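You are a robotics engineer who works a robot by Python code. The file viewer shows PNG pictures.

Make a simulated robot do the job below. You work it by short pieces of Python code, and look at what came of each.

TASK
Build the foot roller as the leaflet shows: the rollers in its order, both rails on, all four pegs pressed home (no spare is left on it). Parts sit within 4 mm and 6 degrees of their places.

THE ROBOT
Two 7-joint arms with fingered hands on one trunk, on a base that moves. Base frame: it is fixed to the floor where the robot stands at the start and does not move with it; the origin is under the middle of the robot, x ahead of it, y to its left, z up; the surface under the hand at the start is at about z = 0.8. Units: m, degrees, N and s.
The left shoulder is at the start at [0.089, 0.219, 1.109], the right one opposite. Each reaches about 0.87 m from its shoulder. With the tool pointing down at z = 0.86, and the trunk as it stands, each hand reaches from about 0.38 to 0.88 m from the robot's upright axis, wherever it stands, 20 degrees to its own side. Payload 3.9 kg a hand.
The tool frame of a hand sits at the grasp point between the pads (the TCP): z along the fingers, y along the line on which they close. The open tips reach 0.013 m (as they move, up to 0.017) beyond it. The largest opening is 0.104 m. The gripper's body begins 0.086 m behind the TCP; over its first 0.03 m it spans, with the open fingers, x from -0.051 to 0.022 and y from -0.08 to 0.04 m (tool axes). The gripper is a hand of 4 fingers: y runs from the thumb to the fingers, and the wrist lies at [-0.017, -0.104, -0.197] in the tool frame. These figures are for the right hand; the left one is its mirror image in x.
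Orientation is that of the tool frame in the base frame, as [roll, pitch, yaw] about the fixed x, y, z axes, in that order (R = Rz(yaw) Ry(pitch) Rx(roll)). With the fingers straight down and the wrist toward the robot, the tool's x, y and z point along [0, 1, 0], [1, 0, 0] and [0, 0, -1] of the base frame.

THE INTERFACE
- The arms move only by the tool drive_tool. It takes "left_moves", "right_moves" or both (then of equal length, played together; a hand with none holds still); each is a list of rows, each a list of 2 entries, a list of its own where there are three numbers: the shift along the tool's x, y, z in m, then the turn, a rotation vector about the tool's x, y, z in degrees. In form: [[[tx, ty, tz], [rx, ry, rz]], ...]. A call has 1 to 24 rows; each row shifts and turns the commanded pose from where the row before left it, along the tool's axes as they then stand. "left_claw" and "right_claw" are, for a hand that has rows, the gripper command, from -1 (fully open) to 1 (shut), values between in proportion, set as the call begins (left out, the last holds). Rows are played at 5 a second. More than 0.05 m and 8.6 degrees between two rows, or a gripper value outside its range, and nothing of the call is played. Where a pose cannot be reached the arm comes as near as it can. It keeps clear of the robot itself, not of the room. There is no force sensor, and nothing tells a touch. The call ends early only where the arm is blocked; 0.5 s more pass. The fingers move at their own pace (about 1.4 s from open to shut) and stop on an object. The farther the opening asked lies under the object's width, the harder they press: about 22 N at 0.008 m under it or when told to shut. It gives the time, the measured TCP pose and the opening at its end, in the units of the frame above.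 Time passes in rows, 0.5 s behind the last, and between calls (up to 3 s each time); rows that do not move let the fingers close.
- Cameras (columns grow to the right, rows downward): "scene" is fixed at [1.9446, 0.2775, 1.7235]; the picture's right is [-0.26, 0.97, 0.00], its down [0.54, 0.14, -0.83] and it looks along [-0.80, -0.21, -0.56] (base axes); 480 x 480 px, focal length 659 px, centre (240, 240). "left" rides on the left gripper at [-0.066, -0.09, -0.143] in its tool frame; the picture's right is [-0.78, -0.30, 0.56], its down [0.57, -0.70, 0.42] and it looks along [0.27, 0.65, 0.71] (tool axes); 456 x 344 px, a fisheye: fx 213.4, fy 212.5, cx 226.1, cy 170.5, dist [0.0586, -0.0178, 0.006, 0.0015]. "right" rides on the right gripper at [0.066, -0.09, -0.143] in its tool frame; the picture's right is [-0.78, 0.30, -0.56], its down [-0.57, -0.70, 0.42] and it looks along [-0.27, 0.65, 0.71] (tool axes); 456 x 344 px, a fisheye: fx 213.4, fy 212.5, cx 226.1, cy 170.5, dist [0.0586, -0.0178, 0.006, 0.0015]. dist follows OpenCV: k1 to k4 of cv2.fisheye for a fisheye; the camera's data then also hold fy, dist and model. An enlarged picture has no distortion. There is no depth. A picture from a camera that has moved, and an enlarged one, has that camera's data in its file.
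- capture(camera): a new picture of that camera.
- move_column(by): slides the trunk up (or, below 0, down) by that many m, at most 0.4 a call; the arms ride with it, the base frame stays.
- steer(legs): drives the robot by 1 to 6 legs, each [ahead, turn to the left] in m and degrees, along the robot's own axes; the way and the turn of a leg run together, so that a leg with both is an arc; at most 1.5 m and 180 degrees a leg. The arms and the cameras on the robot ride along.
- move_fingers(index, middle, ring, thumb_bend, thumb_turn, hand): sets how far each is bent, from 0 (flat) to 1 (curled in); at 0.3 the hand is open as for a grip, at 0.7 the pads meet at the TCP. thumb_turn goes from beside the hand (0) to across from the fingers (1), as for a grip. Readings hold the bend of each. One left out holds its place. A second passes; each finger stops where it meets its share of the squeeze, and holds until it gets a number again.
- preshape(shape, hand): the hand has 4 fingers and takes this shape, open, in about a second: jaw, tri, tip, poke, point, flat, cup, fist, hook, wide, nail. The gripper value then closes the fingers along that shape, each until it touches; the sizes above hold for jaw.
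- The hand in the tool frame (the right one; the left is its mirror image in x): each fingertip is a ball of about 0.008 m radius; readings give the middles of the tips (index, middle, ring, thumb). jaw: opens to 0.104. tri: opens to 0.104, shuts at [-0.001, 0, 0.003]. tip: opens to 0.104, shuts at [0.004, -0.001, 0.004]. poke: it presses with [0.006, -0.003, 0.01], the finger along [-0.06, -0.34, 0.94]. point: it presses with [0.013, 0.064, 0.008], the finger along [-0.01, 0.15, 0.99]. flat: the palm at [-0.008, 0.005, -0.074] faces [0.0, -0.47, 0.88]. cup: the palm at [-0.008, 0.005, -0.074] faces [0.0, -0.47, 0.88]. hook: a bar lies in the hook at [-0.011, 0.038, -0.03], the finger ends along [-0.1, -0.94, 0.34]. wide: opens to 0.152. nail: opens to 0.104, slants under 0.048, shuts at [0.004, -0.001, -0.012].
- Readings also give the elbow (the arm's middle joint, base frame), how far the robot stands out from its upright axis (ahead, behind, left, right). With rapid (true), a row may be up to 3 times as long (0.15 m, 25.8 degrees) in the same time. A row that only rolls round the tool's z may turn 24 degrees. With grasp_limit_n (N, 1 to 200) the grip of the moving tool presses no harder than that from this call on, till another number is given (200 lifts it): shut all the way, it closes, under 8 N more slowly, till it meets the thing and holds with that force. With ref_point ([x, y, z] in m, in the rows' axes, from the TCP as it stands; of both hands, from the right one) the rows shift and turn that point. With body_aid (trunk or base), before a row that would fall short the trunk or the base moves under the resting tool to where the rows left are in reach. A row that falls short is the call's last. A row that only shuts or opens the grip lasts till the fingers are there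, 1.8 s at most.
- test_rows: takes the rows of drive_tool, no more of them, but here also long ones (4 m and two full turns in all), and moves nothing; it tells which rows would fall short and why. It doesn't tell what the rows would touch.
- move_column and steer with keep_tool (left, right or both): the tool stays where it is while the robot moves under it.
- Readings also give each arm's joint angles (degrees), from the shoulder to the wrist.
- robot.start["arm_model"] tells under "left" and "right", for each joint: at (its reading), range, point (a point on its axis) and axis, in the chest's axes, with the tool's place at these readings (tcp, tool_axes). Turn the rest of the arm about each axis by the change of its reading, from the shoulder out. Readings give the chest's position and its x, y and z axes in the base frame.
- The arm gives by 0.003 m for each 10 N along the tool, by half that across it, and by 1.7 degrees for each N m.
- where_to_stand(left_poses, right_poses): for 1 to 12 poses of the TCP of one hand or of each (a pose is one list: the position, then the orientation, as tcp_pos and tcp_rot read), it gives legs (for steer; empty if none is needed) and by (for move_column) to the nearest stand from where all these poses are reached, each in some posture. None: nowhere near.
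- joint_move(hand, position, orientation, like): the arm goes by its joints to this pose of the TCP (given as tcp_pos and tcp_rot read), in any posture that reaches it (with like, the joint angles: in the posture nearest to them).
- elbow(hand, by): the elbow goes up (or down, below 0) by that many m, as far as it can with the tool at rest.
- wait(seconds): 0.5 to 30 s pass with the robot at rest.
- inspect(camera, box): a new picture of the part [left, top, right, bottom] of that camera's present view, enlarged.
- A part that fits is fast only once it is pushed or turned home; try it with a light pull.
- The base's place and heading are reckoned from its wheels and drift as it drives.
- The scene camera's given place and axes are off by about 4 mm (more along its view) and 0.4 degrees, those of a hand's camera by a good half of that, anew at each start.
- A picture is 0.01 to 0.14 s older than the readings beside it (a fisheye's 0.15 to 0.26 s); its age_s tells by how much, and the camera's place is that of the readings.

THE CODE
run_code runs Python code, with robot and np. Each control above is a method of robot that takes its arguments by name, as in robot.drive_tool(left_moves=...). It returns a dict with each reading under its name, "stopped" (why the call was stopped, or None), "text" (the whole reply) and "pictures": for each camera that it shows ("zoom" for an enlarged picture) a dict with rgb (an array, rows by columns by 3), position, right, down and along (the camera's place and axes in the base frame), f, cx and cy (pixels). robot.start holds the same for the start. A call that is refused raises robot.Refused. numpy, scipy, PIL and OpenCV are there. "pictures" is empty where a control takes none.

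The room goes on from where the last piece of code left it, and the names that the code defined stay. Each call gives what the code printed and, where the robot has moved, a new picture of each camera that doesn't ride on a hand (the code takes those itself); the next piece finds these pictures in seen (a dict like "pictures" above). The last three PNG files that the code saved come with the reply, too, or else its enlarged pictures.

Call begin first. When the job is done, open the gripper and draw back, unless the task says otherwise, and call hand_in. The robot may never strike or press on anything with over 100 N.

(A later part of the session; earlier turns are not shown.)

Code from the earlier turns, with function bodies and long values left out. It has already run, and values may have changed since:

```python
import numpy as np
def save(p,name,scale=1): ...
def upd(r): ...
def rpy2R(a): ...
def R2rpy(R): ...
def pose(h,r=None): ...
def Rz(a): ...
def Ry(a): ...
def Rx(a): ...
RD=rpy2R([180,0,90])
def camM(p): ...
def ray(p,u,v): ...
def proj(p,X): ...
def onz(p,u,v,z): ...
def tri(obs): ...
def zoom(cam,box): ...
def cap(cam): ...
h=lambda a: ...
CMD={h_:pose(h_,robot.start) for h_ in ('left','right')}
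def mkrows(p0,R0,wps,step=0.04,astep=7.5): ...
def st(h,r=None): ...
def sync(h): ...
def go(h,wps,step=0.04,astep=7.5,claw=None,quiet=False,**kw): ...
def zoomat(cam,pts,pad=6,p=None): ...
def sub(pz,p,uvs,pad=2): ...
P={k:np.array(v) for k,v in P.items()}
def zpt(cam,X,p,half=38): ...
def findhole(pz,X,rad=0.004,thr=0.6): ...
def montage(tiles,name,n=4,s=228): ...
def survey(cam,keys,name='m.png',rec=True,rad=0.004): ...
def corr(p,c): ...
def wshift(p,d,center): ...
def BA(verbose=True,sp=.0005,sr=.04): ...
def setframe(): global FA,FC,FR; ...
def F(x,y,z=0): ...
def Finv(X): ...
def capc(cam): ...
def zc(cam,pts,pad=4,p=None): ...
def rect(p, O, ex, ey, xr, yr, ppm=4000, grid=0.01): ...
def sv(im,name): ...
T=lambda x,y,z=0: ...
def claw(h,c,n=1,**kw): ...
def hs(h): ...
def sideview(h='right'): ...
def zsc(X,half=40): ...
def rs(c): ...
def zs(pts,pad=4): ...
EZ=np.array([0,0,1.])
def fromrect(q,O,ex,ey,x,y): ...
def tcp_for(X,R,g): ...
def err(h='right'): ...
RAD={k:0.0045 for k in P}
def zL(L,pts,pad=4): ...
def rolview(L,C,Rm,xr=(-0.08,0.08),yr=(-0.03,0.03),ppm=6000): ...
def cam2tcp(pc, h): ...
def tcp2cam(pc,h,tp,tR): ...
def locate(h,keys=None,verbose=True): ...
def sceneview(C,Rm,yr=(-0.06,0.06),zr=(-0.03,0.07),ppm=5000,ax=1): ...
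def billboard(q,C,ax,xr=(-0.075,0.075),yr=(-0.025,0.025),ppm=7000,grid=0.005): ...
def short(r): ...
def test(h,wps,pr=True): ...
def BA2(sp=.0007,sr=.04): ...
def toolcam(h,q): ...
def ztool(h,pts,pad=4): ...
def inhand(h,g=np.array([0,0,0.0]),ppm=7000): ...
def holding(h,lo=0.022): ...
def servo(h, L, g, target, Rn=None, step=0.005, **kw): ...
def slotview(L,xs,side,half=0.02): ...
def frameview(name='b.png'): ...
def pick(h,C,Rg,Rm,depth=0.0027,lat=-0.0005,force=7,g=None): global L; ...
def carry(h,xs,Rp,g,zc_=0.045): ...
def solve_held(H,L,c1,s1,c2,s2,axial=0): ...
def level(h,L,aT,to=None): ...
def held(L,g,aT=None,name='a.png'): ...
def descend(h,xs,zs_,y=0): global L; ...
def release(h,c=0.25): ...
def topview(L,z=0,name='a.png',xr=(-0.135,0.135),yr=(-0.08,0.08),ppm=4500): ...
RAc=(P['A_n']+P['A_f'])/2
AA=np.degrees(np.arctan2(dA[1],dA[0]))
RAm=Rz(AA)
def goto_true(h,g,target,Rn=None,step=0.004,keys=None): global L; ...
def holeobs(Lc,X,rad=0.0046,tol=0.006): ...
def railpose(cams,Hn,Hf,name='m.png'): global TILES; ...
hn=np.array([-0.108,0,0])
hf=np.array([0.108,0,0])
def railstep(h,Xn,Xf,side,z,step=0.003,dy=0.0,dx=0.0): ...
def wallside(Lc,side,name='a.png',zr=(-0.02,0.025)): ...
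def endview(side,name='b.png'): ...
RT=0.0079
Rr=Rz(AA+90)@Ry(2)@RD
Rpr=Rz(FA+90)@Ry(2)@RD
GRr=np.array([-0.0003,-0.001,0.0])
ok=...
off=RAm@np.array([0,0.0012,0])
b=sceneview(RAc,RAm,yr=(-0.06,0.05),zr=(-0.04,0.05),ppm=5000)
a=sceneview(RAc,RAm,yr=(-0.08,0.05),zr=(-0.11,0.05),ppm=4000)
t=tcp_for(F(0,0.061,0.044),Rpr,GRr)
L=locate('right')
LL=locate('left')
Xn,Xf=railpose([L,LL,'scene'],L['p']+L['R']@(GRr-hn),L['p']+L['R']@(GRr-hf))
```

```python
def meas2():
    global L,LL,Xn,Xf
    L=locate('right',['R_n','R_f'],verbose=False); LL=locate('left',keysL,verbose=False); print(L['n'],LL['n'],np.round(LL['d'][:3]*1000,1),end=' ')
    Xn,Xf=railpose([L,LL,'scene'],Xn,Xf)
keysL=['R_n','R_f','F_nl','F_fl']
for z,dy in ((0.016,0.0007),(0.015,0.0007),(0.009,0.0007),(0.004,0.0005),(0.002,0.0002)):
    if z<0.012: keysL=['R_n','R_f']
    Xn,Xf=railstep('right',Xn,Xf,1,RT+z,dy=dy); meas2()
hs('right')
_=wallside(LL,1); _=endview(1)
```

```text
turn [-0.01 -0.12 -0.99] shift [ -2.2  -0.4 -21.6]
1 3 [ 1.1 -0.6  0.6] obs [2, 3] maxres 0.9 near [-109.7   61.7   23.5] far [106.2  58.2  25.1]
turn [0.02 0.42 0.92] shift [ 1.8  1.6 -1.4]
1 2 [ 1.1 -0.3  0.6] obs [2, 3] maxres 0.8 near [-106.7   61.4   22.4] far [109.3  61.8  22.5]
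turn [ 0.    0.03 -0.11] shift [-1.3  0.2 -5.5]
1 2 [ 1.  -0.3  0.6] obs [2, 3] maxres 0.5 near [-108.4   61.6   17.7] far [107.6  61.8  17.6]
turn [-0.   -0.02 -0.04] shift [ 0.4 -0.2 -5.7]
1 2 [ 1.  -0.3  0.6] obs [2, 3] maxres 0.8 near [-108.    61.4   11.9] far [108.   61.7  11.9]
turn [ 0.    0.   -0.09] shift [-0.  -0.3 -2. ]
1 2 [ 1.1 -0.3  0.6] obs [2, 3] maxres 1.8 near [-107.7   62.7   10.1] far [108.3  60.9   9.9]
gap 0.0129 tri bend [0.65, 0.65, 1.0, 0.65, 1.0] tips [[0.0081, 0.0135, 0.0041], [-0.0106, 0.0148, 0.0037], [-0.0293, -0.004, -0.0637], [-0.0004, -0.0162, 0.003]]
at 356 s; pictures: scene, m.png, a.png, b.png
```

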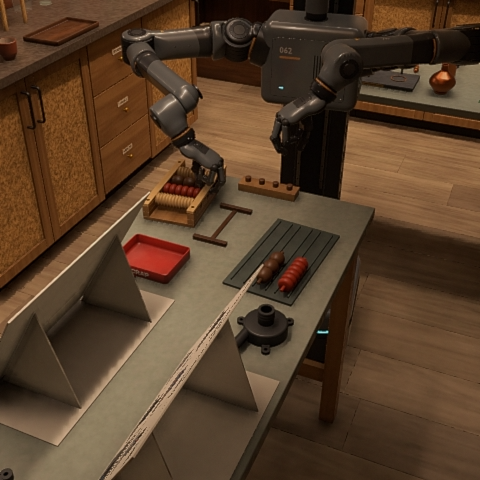

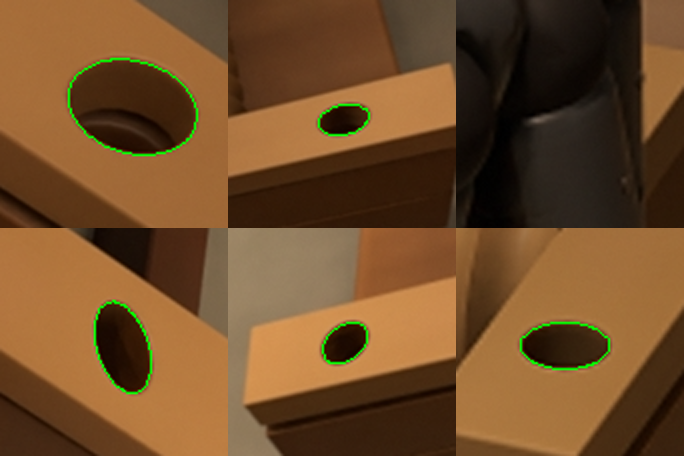

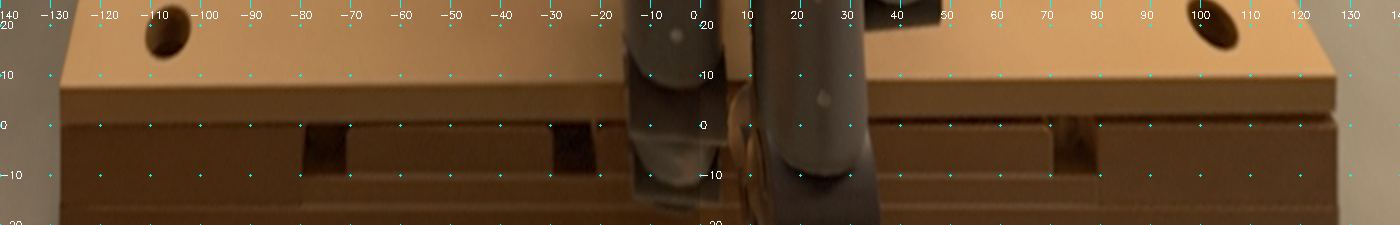

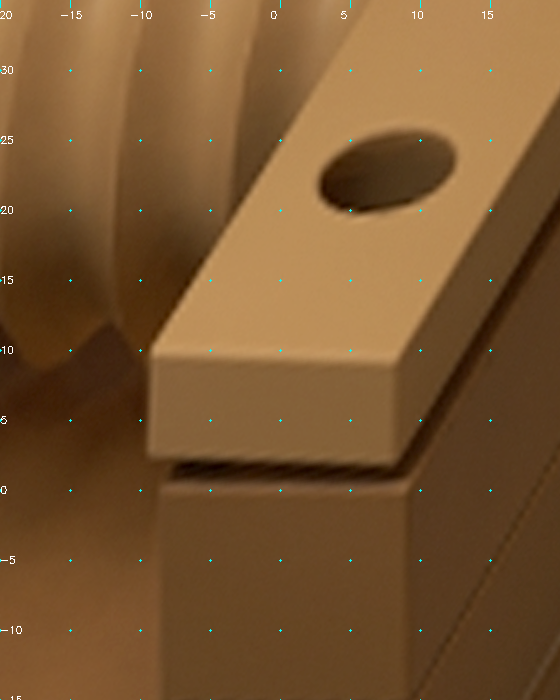

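```python
Xn,Xf=railstep('right',Xn,Xf,1,RT+0.0015,dy=0.0003); meas2()
Xn,Xf=railstep('right',Xn,Xf,1,RT-0.0006,dy=0.0002,step=0.001); Xn[2]+=0.0006; Xf[2]+=0.0006; meas2()
_=wallside(LL,1); _=endview(1)
```

```text
turn [-0.   -0.06  0.5 ] shift [-0.3 -0.5 -0.6]
1 2 [ 1.1 -0.3  0.6] obs [2, 3] maxres 2.6 near [-108.4   61.6   10. ] far [107.6  61.4   9.7]
turn [-0.   -0.07  0.04] shift [ 0.3 -0.3 -2.6]
1 2 [0.1 0.  0.1] obs [2, 3] maxres 0.4 near [-108.4   60.6    7.7] far [107.6  60.9   7.8]
at 359 s; pictures: scene, m.png, a.png, b.png
```

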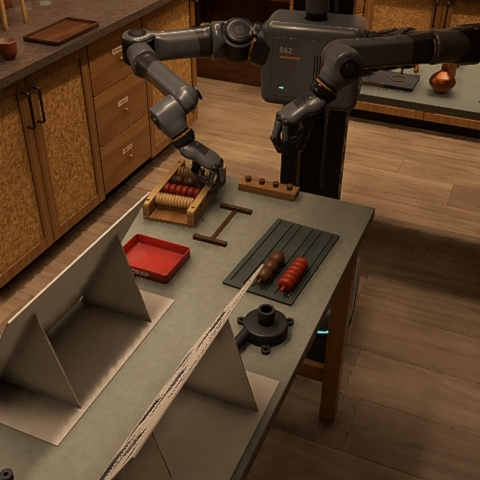

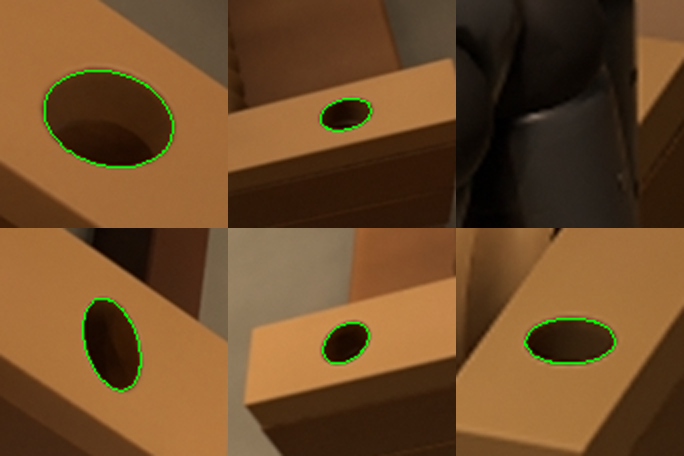

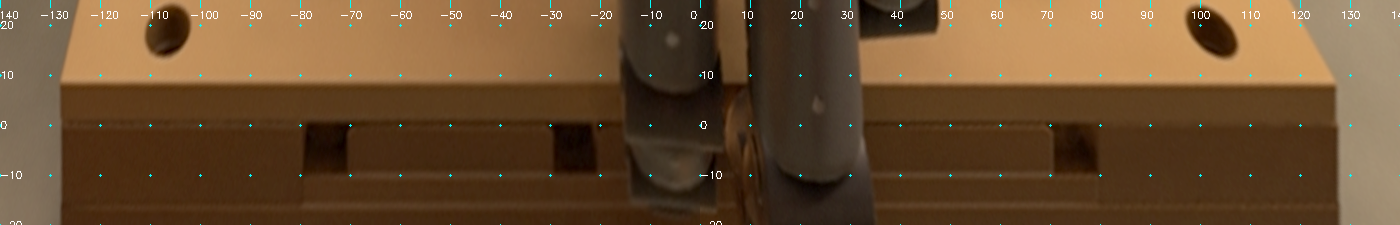

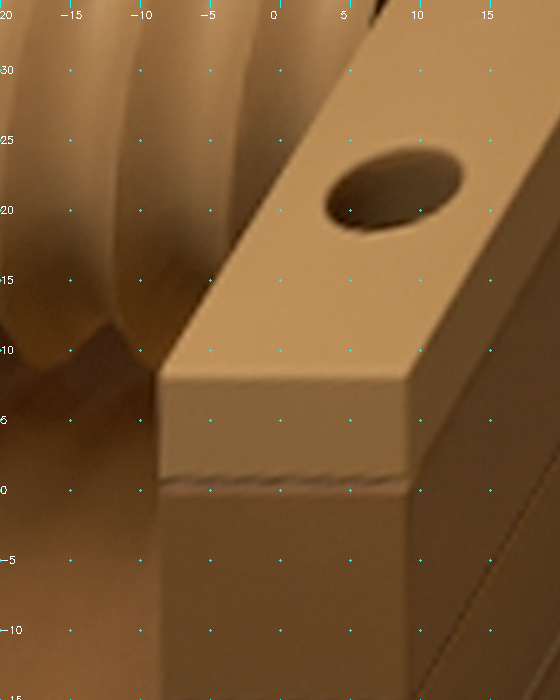

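```python
claw('right',0.48)
go('right',(CMD['right'][0]+[0,0,0.02],None),step=0.004,quiet=True)
go('right',(CMD['right'][0]+[0,0,0.07],None),step=0.02,quiet=True); upd(robot.wait(seconds=0.5))
meas2()
P['L_n']=Xn.copy(); P['L_f']=Xf.copy(); RAD['L_n']=RAD['L_f']=0.0046
for k in ('L_n','L_f'): P[k][2]=FC[2]+RT
LM=['R_n','R_f','L_n','L_f']
L=locate('right'); LL=locate('left')
PC=np.array([0.392,-0.052,0.84]); PA=-8+90; PRm=Rz(PA)
ims=[]
for Lc in (L,LL):
    q=zL(Lc,[PC+PRm@[x,y,0] for x in (-0.085,0.085) for y in (-0.025,0.025)]); ims.append(rect(q,PC,PRm[:,0],PRm[:,1],(-0.09,0.09),(-0.03,0.03),ppm=6000)); print(q['position'])
qP=zs([PC+PRm@[x,0,z] for x in (-0.09,0.09) for z in (-0.04,0.01)]); ims.append(rect(qP,PC,PRm[:,0],EZ,(-0.09,0.09),(-0.05,0.01),ppm=6000))
sv(np.vstack([i[:,:1080] for i in ims]),'a.png'); frameview()
```

```text
gap 0.0264 tri bend [0.59, 0.6, 0.95, 0.6, 1.0] tips [[0.0098, 0.021, 0.004], [-0.0109, 0.0214, 0.0045], [-0.0306, -0.0075, -0.0547], [-0.0003, -0.0232, 0.0031]] 
1 2 [-0.1 -1.2  0.1] obs [3, 3] maxres 0.9 near [-108.2   60.5    7.9] far [107.8  60.8   8. ]
locate ['R_n', 'L_n', 'L_f'] d [ 1.29  0.29 -0.13  0.01 -0.    0.  ] maxres 0.7
   vision-cmd [ 0.2 -1.5  1.6] [-0.1  -0.07 -0.02]  reading-cmd [ 1.  -1.7  0.4] [-0.1  -0.07  0.05]
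locate ['R_n', 'R_f', 'L_n', 'L_f'] d [-0.09 -1.56 -0.05 -0.01  0.03  0.02] maxres 0.5
   vision-cmd [ 2.9 -1.3 -2.8] [ 0.04 -0.12 -0.4 ]  reading-cmd [ 2.4 -1.6 -1.6] [-0.04 -0.14 -0.5 ]
[ 0.4333 -0.2771  1.0894]
[0.461  0.084  1.1731]
at 363 s; pictures: scene, m.png, a.png, b.png
```

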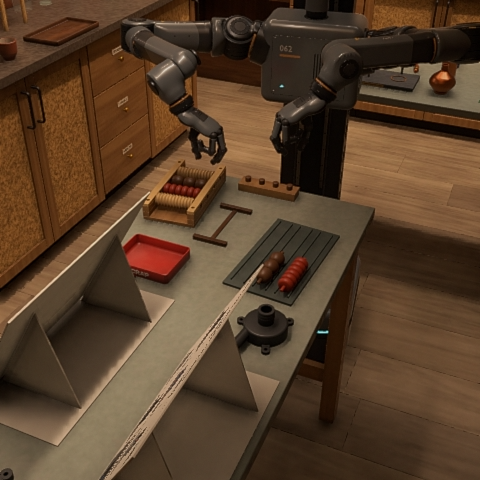

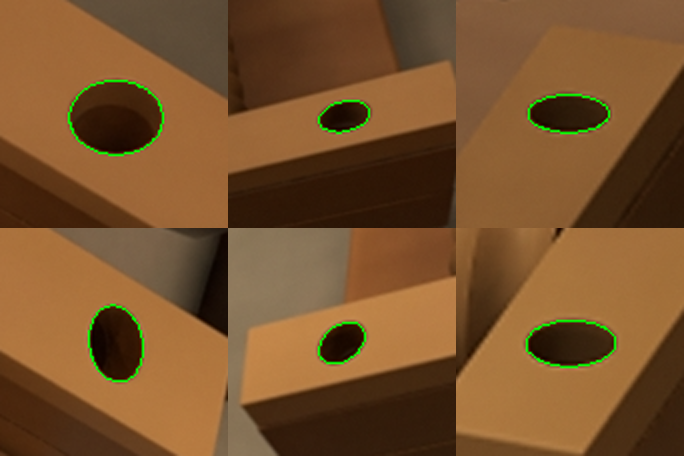

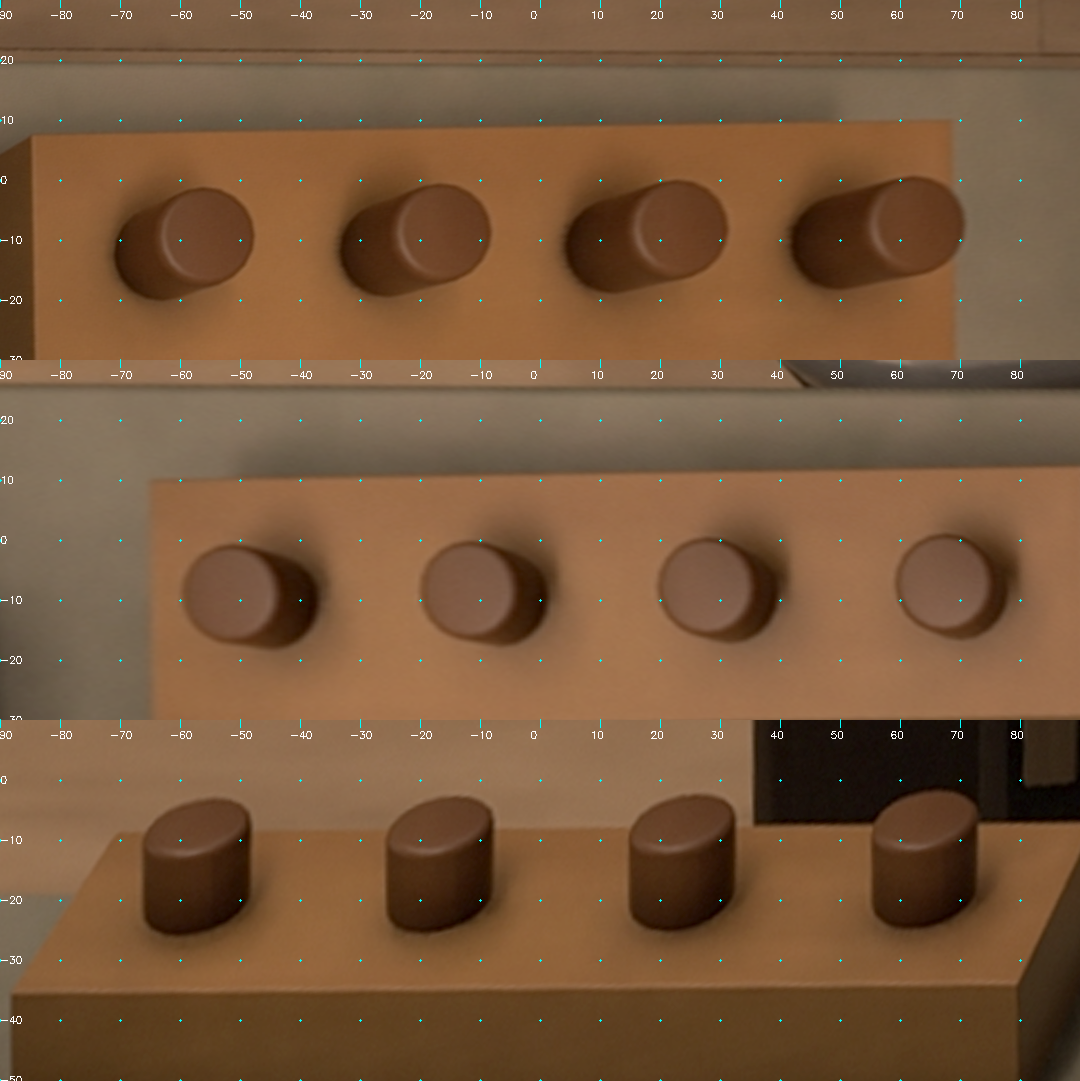

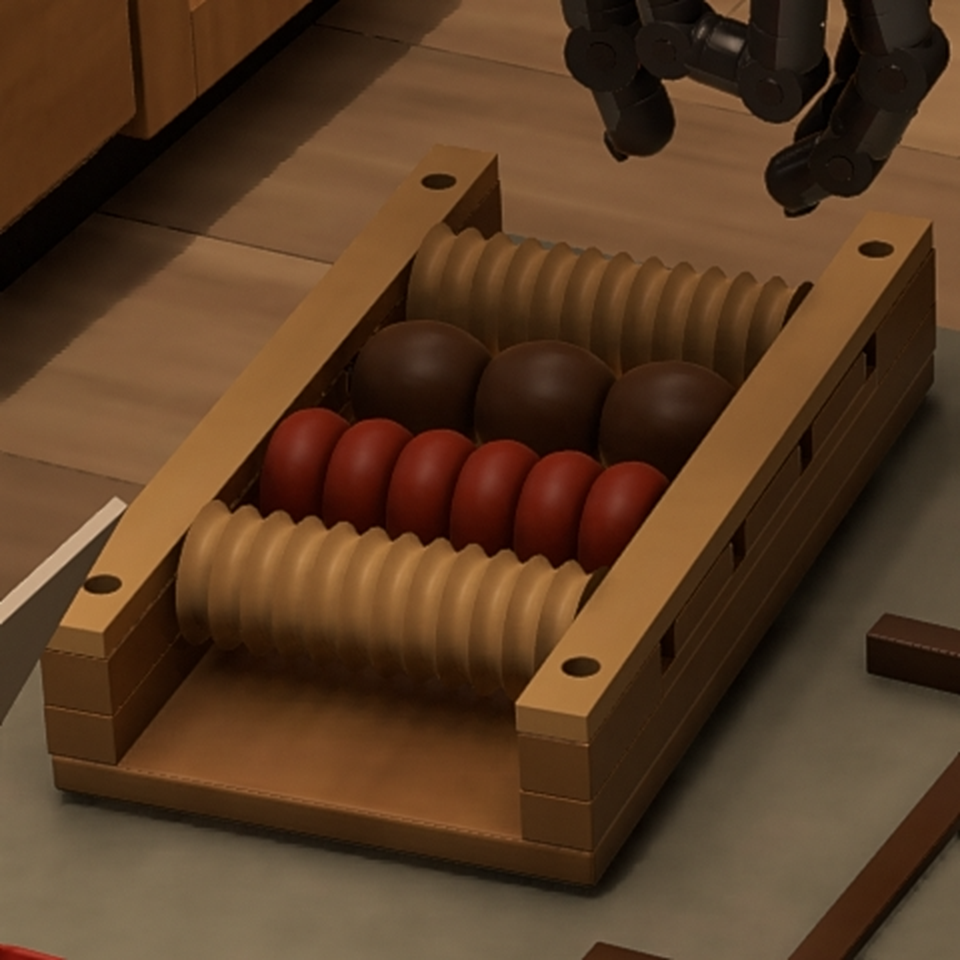

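```python
qr=zL(L,[PC+PRm@[x,y,0] for x in (-0.085,0.085) for y in (-0.025,0.025)]); ql=zL(LL,[PC+PRm@[x,y,0] for x in (-0.085,0.085) for y in (-0.025,0.025)])
PEG=[]
for a,b,c in zip([(-55.9,-9.3),(-16.5,-8.7),(23,-8.2),(62.3,-7.6)],[(-51.4,-8.9),(-11.8,-8.4),(27.7,-7.8),(67.3,-7.3)],[(-57.3,-8),(-16.7,-7.5),(23.6,-7.3),(64,-6.5)]):
    X,e=tri([fromrect(qr,PC,PRm[:,0],PRm[:,1],a[0]/1e3,a[1]/1e3),fromrect(ql,PC,PRm[:,0],PRm[:,1],b[0]/1e3,b[1]/1e3),fromrect(qP,PC,PRm[:,0],EZ,c[0]/1e3,c[1]/1e3)]); print(X,e); PEG.append(X)
go('right',[(CMD['right'][0]+[0,0,0.05],None),([0.55,-0.53,1.04],Rz(55)@RD)],step=0.03)
for yaw in (-40,-55):
  for i in range(4):
    R_=Rz(yaw)@RD; print('L peg',i,yaw,end=' '); test('left',[(PEG[i]+[0,0,0.08],R_),(PEG[i],R_)])
for k in ('L_n','R_n','L_f','R_f'):
  for yaw in (-40,-70):
    R_=Rz(yaw)@RD; print('L',k,yaw,end=' '); test('left',[(PEG[0]+[0,0,0.08],R_),(P[k]+[0,0,0.06],R_),(P[k]+[0,0,0.01],R_)])
for yaw in (45,60):
  for i in range(2):
    R_=Rz(yaw)@RD; print('R peg',i,yaw,end=' '); test('right',[(PEG[i]+[0,0,0.08],R_),(PEG[i],R_)])
```

```text
[ 0.3929 -0.1064  0.8368] [0.0001, 0.0004, 0.0003]
[ 0.3979 -0.0666  0.8368] [0.0002, 0.0004, 0.0004]
[ 0.4029 -0.027   0.8368] [0.0002, 0.0003, 0.0003]
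[0.4079 0.0126 0.837 ] [0.0004, 0.0004, 0.0005]
right t 366.7 pos [0.5541, -0.5306, 1.0402] rot [179.6, 0.0, 145.3] gap 0.0261 | J [62.2, 89.6, -42.9, 62.5, 124.0, -90.4, -60.4] elb [0.1915, -0.4852, 1.162] stop: None
   err mm [ 4.1 -0.6  0.2] deg [ 0.3283 -0.2286  0.3   ]
L peg 0 -40 every row is in reach
L peg 1 -40 every row is in reach
L peg 2 -40 every row is in reach
L peg 3 -40 every row is in reach
L peg 0 -55 every row is in reach
L peg 1 -55 every row is in reach
L peg 2 -55 every row is in reach
L peg 3 -55 every row is in reach
L L_n -40 every row is in reach
L L_n -70 every row is in reach
L R_n -40 every row is in reach
L R_n -70 every row is in reach
L L_f -40 every row is in reach
L L_f -70 every row is in reach
L R_f -40 left hand would fall short: row 2, 3 (row 2: the arm would meet the robot's body; short by 0.006 m and 0.0 degrees; no clear posture reaches the last pose from here; it does with the base 0.1 m ahead and 0.0 to the left; it does with the tool turned by [-10.0, -11.0, 0.0] degrees about the base axes; with body_aid the robot look
L R_f -70 left hand would fall short: row 2, 3 (row 2: the arm would meet the robot's body; short by 0.017 m and 0.0 degrees; no clear posture reaches the last pose from here; it does with the base 0.1 m ahead and 0.0 to the left; it does with the tool turned by [-13.0, -27.0, 0.0] degrees about the base axes; with body_aid the robot look
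R peg 0 45 right hand would fall short: row 1, 2 (row 1: joint 2, 4 at its end (1 is at the shoulder); short by 0.064 m and 2.0 degrees; another posture of the arm reaches the last pose; with body_aid the robot looks for a place from which the rows are in reach)
R peg 1 45 right hand would fall short: row 1, 2 (row 1: joint 2, 4 at its end (1 is at the shoulder); short by 0.08 m and 2.0 degrees; another posture of the arm reaches the last pose; with body_aid the robot looks for a place from which the rows are in reach)
R peg 0 60 right hand would fall short: row 1, 2 (row 1: joint 4 at its end (1 is at the shoulder); short by 0.071 m and 0.0 degrees; another posture of the arm reaches the last pose; with body_aid the robot looks for a place from which the rows are in reach)
R peg 1 60 right hand would fall short: row 1 (row 1: joint 4, 6 at its end (1 is at the shoulder); short by 0.035 m and 1.0 degrees; another posture of the arm reaches the last pose; with body_aid the robot looks for a place from which the rows are in reach)
at 367 s; pictures: scene, 1590_zoom.png, 1591_zoom.png
```

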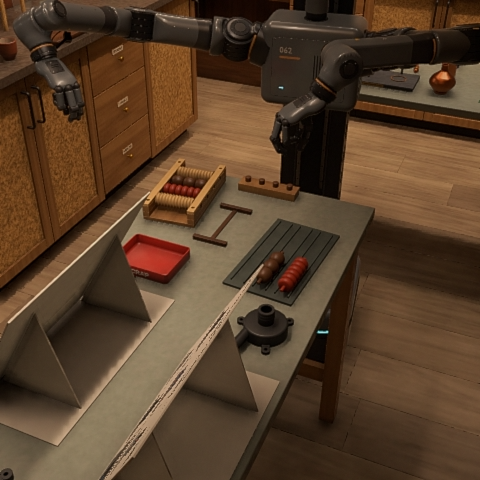

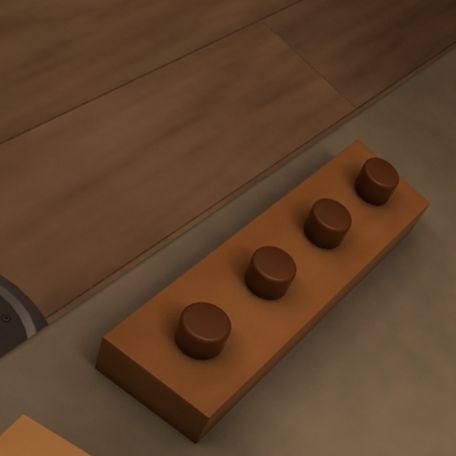

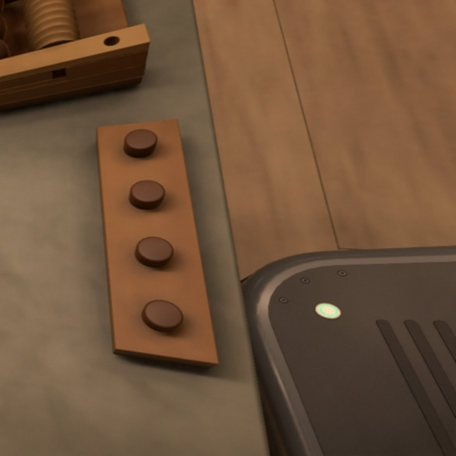

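```python
Rk=Rz(-40)@RD; GP=np.array([0.001,0.0005,-0.0003])  # peg head top in the left tool frame
claw('left',0.5)
t=tcp_for(PEG[0],Rk,GP)
go('left',[(t+[0,0,0.10],Rk),(t+[0,0,0.04],Rk)],step=0.025); upd(robot.wait(seconds=0.5))
L=locate('left')
goto_true('left',GP,PEG[0]+[0,0,0.016],step=0.006)
q=zL(L,[PEG[0]+[x,y,0] for x in (-0.03,0.03) for y in (-0.03,0.03)]); a=rect(q,PEG[0],np.array([1.,0,0]),np.array([0,1.,0]),(-0.03,0.03),(-0.03,0.03),ppm=8000,grid=0.005)
goto_true('left',GP,PEG[0]+[0,0,0.005],step=0.004)
goto_true('left',GP,PEG[0],step=0.0025)
b=sceneview(PEG[0],Rz(10),yr=(-0.04,0.04),zr=(-0.03,0.03),ppm=8000)
sv(np.hstack([a[:480],b[:480]]),'a.png'); save(ztool('left',[[0,0.025,0.0],[0,-0.025,0],[0.02,0,0],[-0.02,0,0.02]]),'b.png',2)
```

```text
gap 0.0244 tri bend [0.59, 0.6, 0.95, 0.6, 1.0] tips [[-0.009, 0.0203, 0.0044], [0.0106, 0.0213, 0.0037], [0.0306, -0.0072, -0.0535], [0.0001, -0.022, 0.0029]] 
left t 370.1 pos [0.3945, -0.1068, 0.8756] rot [-179.9, 0.3, 49.8] gap 0.0244 | J [94.1, 43.7, -96.3, 134.7, 43.5, -60.0, 87.6] elb [0.3626, 0.3135, 1.1637] stop: None
   err mm [ 2.6293 -0.0032 -0.8879] deg [-0.1651  0.2697 -0.2003]
locate ['R_n', 'R_f', 'L_n'] d [ 0.02  0.03  1.44 -0.04 -0.05 -0.03] maxres 0.7
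   vision-cmd [ 0.8 -0.5 -2.6] [-0.03  0.33 -0.18]  reading-cmd [ 2.4 -0.  -0.8] [-0.17  0.27 -0.2 ]
3 left to go mm [-1.2 -0.2  1.2] gap 0.0244
4 left to go mm [-0.5 -0.9  0.3] gap 0.0244
4 left to go mm [ 0.   0.3 -0.2] gap 0.0244
at 375 s; pictures: scene, a.png, b.png
```

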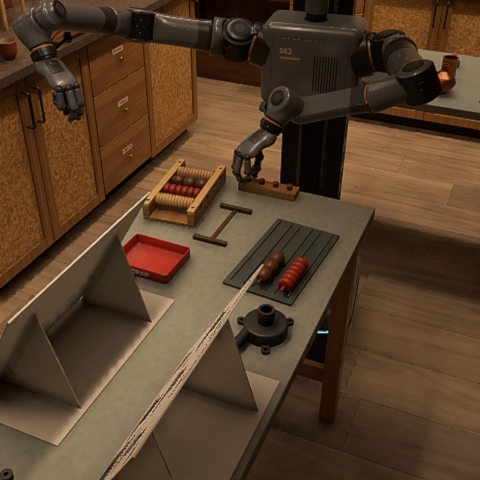

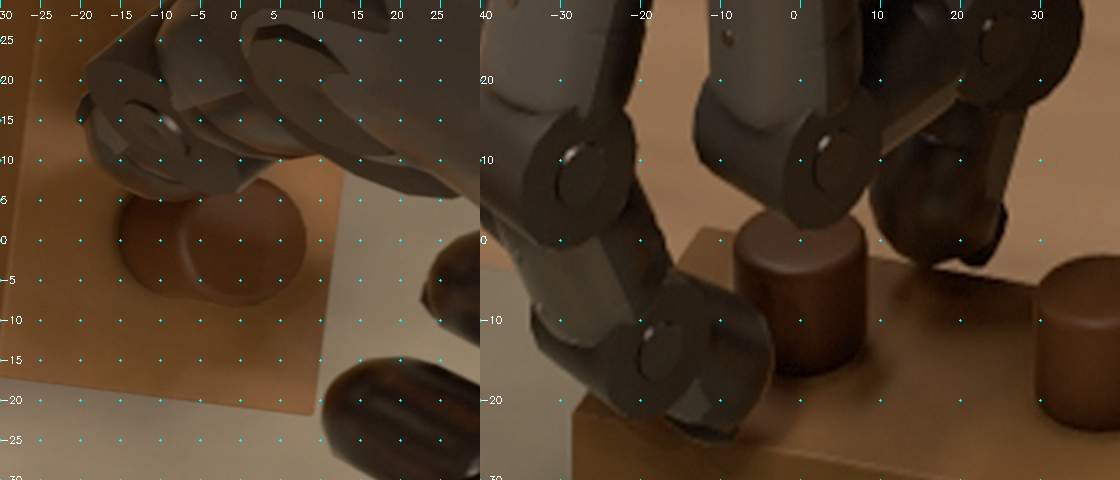

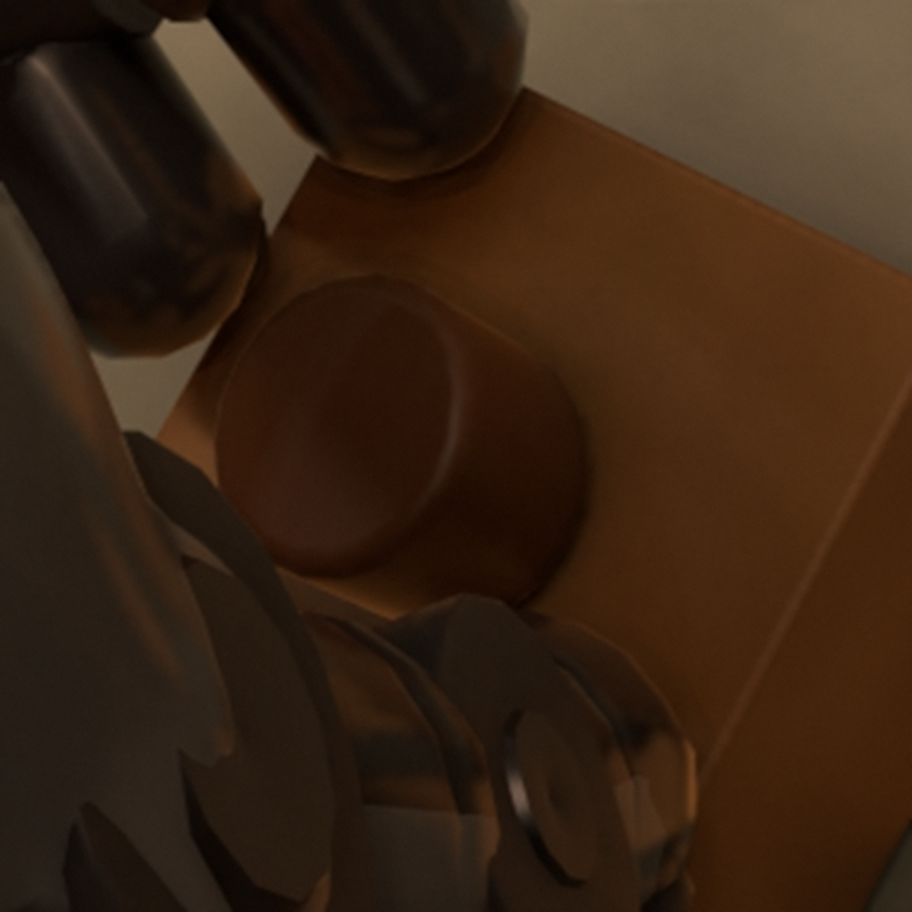

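```python
go('left',(CMD['left'][0]+[0,0,-0.0007],None),quiet=True)
claw('left',1.0,grasp_limit_n=6); upd(robot.wait(seconds=0.8)); hs('left')
def pegzoom(h): 
    return np.ascontiguousarray(ztool(h,[[0,0.025,0.0],[0,-0.025,0],[0.02,0,0],[-0.015,0,0.045]])['rgb'])
ims=[pegzoom('left')]; sc=[sceneview(PEG[0],Rz(10),yr=(-0.04,0.04),zr=(-0.03,0.05),ppm=5700)]
go('left',(CMD['left'][0]+[0,0,0.008],None),step=0.002,quiet=True); upd(robot.wait(seconds=1)); hs('left')
ims.append(pegzoom('left')); sc.append(sceneview(PEG[0],Rz(10),yr=(-0.04,0.04),zr=(-0.03,0.05),ppm=5700))
sv(np.hstack(ims),'a.png'); sv(np.hstack(sc),'b.png')
```

```text
gap 0.0082 tri bend [0.67, 0.67, 0.96, 0.66, 1.0] tips [[-0.0072, 0.0109, 0.0045], [0.0111, 0.012, 0.0038], [0.0304, -0.0074, -0.0562], [0.0002, -0.0143, 0.003]] 
gap 0.006 tri bend [0.67, 0.68, 1.0, 0.66, 1.0] tips [[-0.0078, 0.0096, 0.0046], [0.0113, 0.0109, 0.004], [0.0298, -0.0065, -0.063], [0.0002, -0.0143, 0.003]] 
gap 0.0059 tri bend [0.67, 0.67, 1.0, 0.66, 1.0] tips [[-0.0078, 0.0096, 0.0046], [0.0113, 0.0109, 0.004], [0.0302, -0.0049, -0.0645], [0.0002, -0.0143, 0.003]]
at 379 s; pictures: scene, a.png, b.png
```

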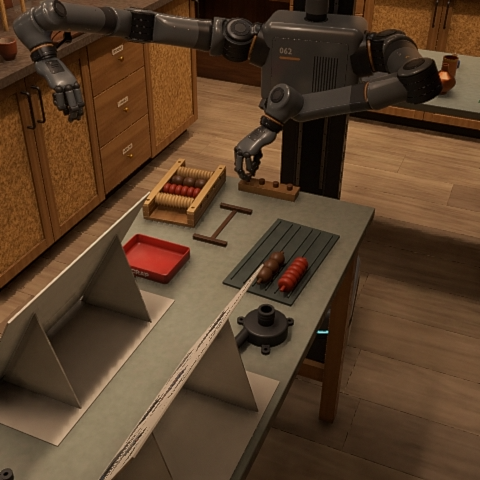

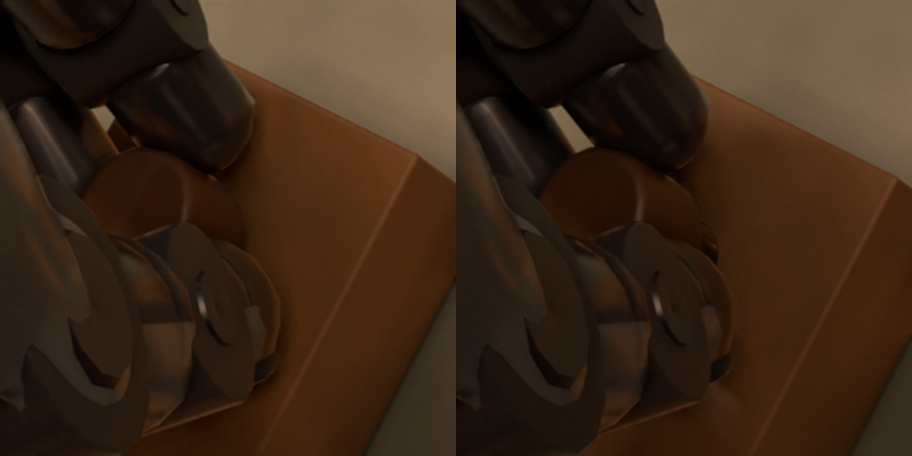

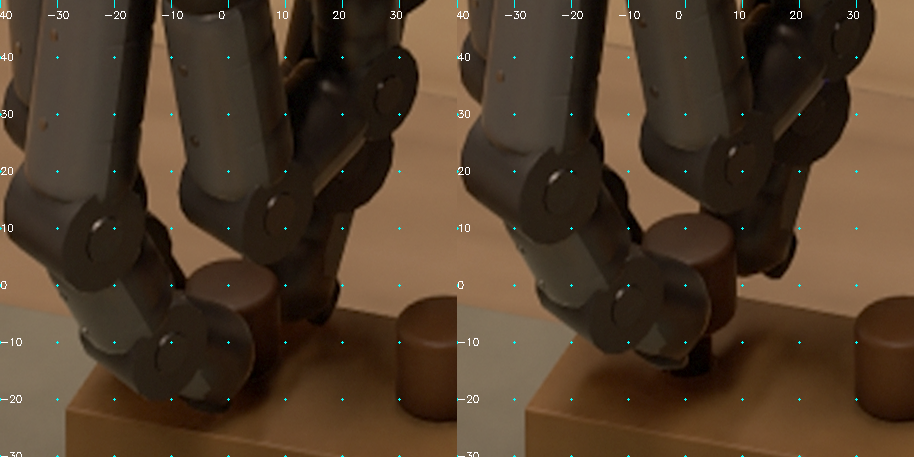

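```python
go('left',(CMD['left'][0]+[0,0,0.026],None),step=0.003,quiet=True); upd(robot.wait(seconds=0.5)); hs('left')
L=locate('left'); top=L['p']+L['R']@GP; print(top)
a=pegzoom('left'); b=sceneview(top,Rz(10),yr=(-0.04,0.04),zr=(-0.06,0.02),ppm=5700)
sv(np.hstack([a,b[:456]]),'a.png')
```

```text
gap 0.0062 tri bend [0.68, 0.67, 1.0, 0.66, 1.0] tips [[-0.0078, 0.0103, 0.0037], [0.0113, 0.0109, 0.004], [0.0302, -0.0049, -0.0645], [0.0003, -0.0145, 0.0031]] 
locate ['R_n', 'R_f', 'L_n'] d [-0.96  0.48  0.71 -0.02 -0.   -0.02] maxres 0.4
   vision-cmd [ 3.1 -0.1 -4.3] [-0.    0.26 -0.19]  reading-cmd [ 3.1 -0.6 -3.7] [-0.17  0.27 -0.2 ]
[ 0.3935 -0.1071  0.8699]
at 382 s; pictures: scene, a.png
```

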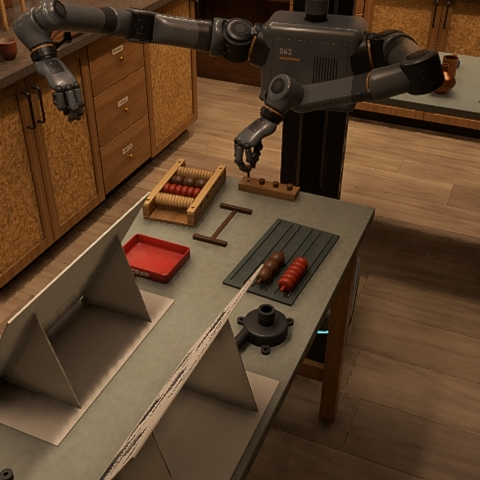

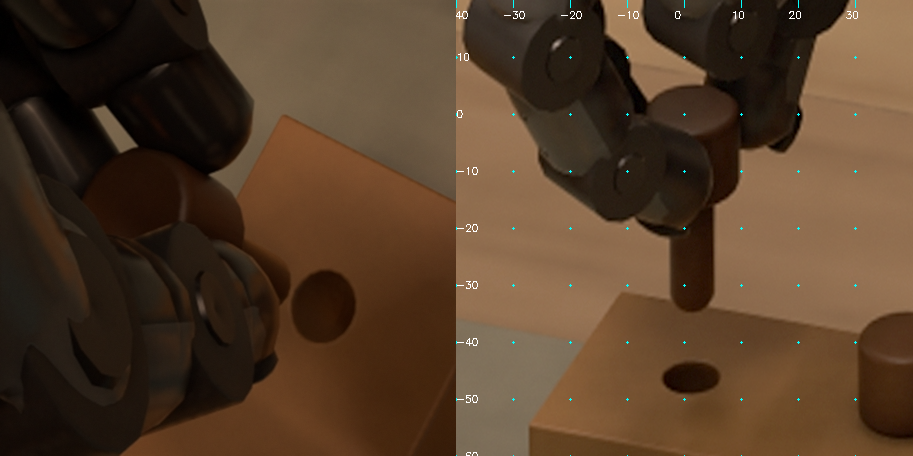

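```python
if test('right',([0.52,-0.56,0.89],Rz(60)@RD)):
    go('right',[([0.52,-0.56,1.0],Rz(60)@RD),([0.52,-0.56,0.89],Rz(60)@RD)],step=0.02)
PL=0.0338
def pegcarry(h,k,R_,g,above=0.012):
    go(h,([CMD[h][0][0],CMD[h][0][1],0.914],None),step=0.008,quiet=True); holding(h,0.003)
    t=tcp_for(P[k]+[0,0,PL+0.025],R_,g)
    go(h,(t,R_),step=0.015,astep=4,quiet=True); hs(h); holding(h,0.003); upd(robot.wait(seconds=0.5))
pegcarry('left','R_n',Rk,GP)
L=locate('left')
goto_true('left',GP,P['R_n']+[0,0,PL+0.010],step=0.005)
LR=locate('right'); save(LR['cap'],'r.png',2)
def vbill(q,C,xr=(-0.02,0.02),zr=(-0.012,0.048),ppm=10000,grid=0.005):
    v=np.array(q['position'])-C; v[2]=0; v/=np.linalg.norm(v); ex_=np.cross(EZ,v)
    return rect(q,C,ex_,EZ,xr,zr,ppm=ppm,grid=grid),ex_
def pegviews(k,cams,name='a.png'):
    C=P[k]; pts=[C+[x,y,z] for x in (-0.015,0.015) for y in (-0.015,0.015) for z in (-0.008,0.045)]; ims=[];out=[]
    for c in cams:
        q=zs(pts,pad=2) if c=='scene' else zL(c,pts,pad=2); im,ex_=vbill(q,C); ims.append(im[:600,:400]); out.append((q,ex_))
    sv(np.hstack(ims),name); return out
V=pegviews('R_n',['scene',LR,L]); print([v[1] for v in V])
```

```text
every row is in reach
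right t 384.4 pos [0.5226, -0.5606, 0.8893] rot [179.6, 0.1, 150.1] gap 0.0261 | J [46.3, 89.8, -47.6, 62.6, 132.6, -80.2, -78.8] elb [0.1753, -0.4969, 1.1234] stop: None
   err mm [ 2.6 -0.6 -0.7] deg [ 0.2967 -0.2863  0.1003]
gap 0.0056 tri bend [0.68, 0.67, 1.0, 0.67, 1.0] tips [[-0.0078, 0.0103, 0.0037], [0.0113, 0.0109, 0.004], [0.0302, -0.0049, -0.0645], [0.0002, -0.0148, 0.0023]] 
locate ['R_n', 'L_n'] d [ 0.37 -0.86  0.86 -0.01 -0.    0.02] maxres 0.5
   vision-cmd [ 0.8  1.1 -3.3] [-0.05  0.27 -0.15]  reading-cmd [ 0.7  2.  -1.6] [-0.17  0.27 -0.2 ]
2 left to go mm [-0.3  0.9  1. ] gap 0.0072
locate ['R_n', 'R_f', 'L_f'] d [ 2.09  0.29  0.06  0.02 -0.01 -0.03] maxres 0.5
   vision-cmd [ 2.6 -1.6  0.9] [ 0.21 -0.22  0.1 ]  reading-cmd [ 2.7 -0.9 -0.9] [ 0.3  -0.29  0.1 ]
[array([-0.3525,  0.9358,  0.    ]), array([ 0.9954,  0.0953, -0.    ]), array([-0.0582, -0.9983,  0.    ])]
at 391 s; pictures: scene, r.png, a.png
```

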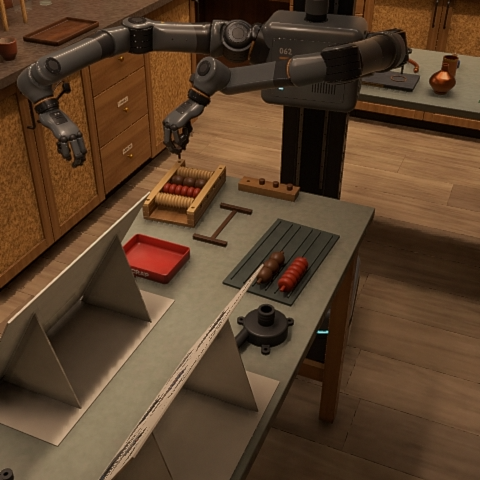

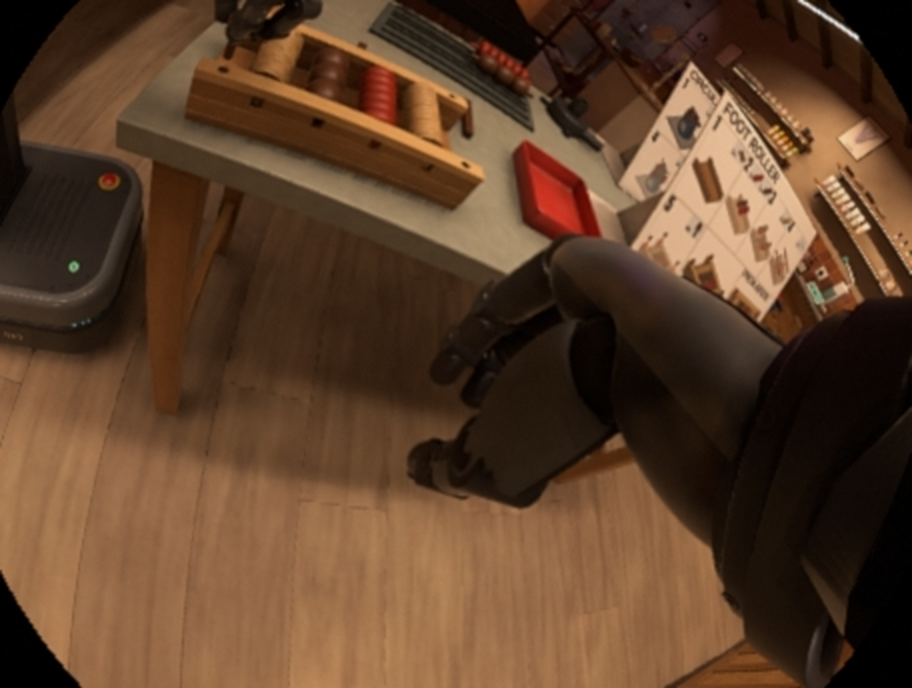

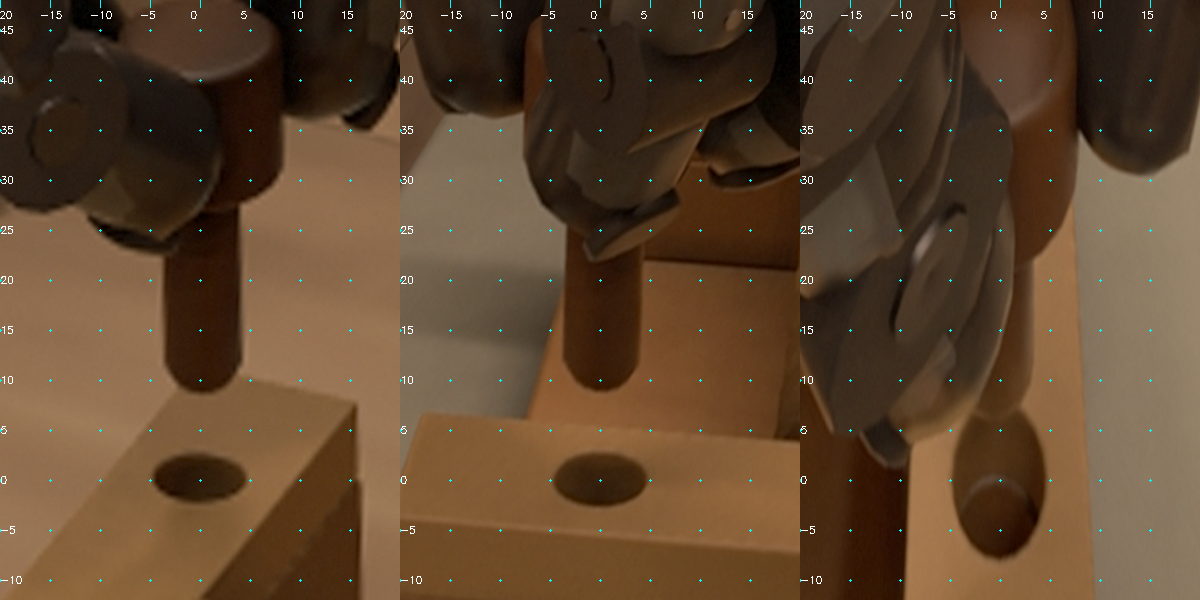

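```python
def nudge(h,d,step=0.002):
    go(h,(CMD[h][0]+np.array(d)/1000.,None),step=step,quiet=True); upd(robot.wait(seconds=0.5))
def lat(V,a,b):
    A=np.array([V[0][1][:2],V[1][1][:2]]); return np.linalg.solve(A,[a,b])
d=lat(V,0.3,0.1); nudge('left',[-d[0],-d[1],-7.5]); hs('left')
LM=['R_f','L_n','L_f']; L=locate('left'); LR=locate('right',['R_f','L_n','L_f'])
V=pegviews('R_n',['scene',LR,L])
```

```text
gap 0.0072 tri bend [0.68, 0.67, 1.0, 0.66, 1.0] tips [[-0.0078, 0.0103, 0.0037], [0.0113, 0.0109, 0.004], [0.0302, -0.0049, -0.0645], [0.0001, -0.0143, 0.0041]] 
locate ['L_n'] d [-0.3  -1.85 -1.17 -0.01  0.    0.  ] maxres 0.3
   vision-cmd [ 1.7  0.3 -5.1] [ 0.08  0.29 -0.13]  reading-cmd [ 0.2 -0.3 -2.2] [-0.17  0.27 -0.2 ]
locate ['R_f', 'L_f'] d [ 1.59 -0.32  0.39  0.01 -0.01 -0.04] maxres 0.5
   vision-cmd [ 2.1 -2.2  1.2] [ 0.21 -0.22  0.08]  reading-cmd [ 2.7 -0.9 -0.9] [ 0.3  -0.29  0.1 ]
at 393 s; pictures: scene, a.png
```

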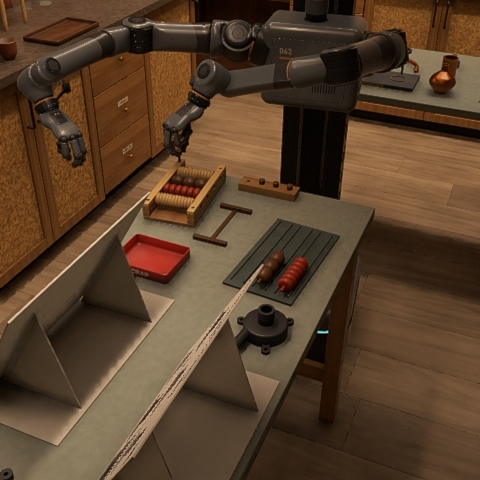

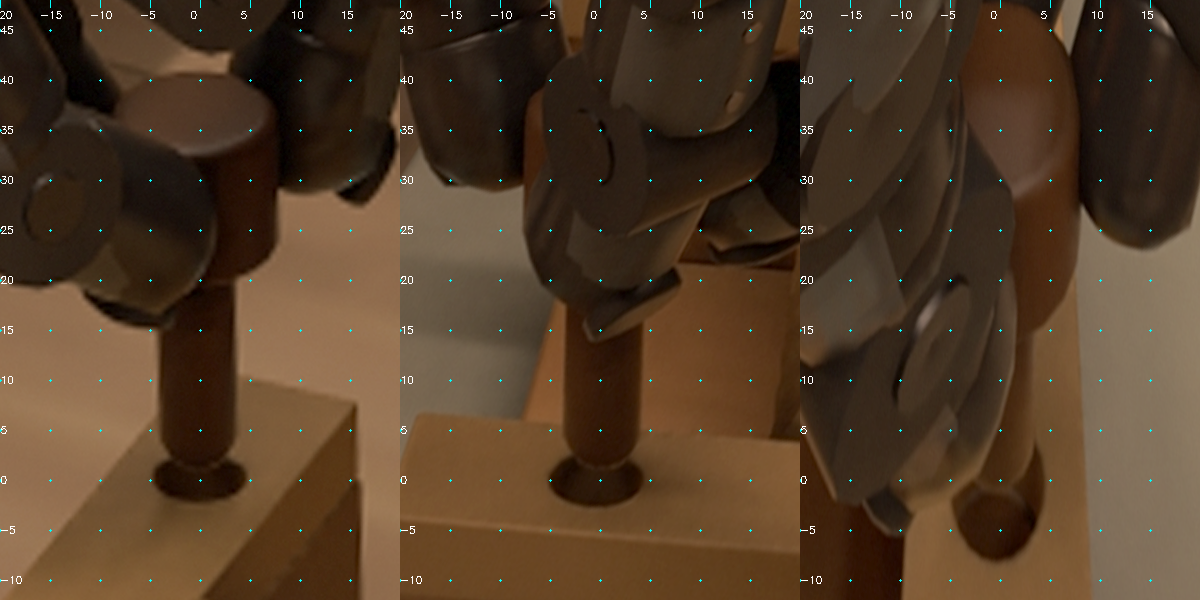

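```python
d=lat(V,-0.25,0.5); nudge('left',[-d[0],-d[1],-7.5],step=0.0015); hs('left')
LR=locate('right',['R_f','L_n','L_f'],verbose=False)
V=pegviews('R_n',['scene',LR],name='a.png')
nudge('left',[0,0,-6],step=0.0015); hs('left'); print(err('left'))
V=pegviews('R_n',['scene',LR],name='b.png')
```

```text
gap 0.0072 tri bend [0.68, 0.68, 1.0, 0.66, 1.0] tips [[-0.0078, 0.0103, 0.0037], [0.0113, 0.0109, 0.004], [0.0302, -0.0049, -0.0645], [-0.0015, -0.014, 0.0021]] 
gap 0.0069 tri bend [0.68, 0.68, 1.0, 0.66, 1.0] tips [[-0.0078, 0.0103, 0.0037], [0.0113, 0.0109, 0.004], [0.0302, -0.0049, -0.0645], [0.0002, -0.0136, 0.0035]] 
(array([0.5, 0.6, 0.4]), array([-0.17,  0.27, -0.1 ]))
at 397 s; pictures: scene, a.png, b.png
```

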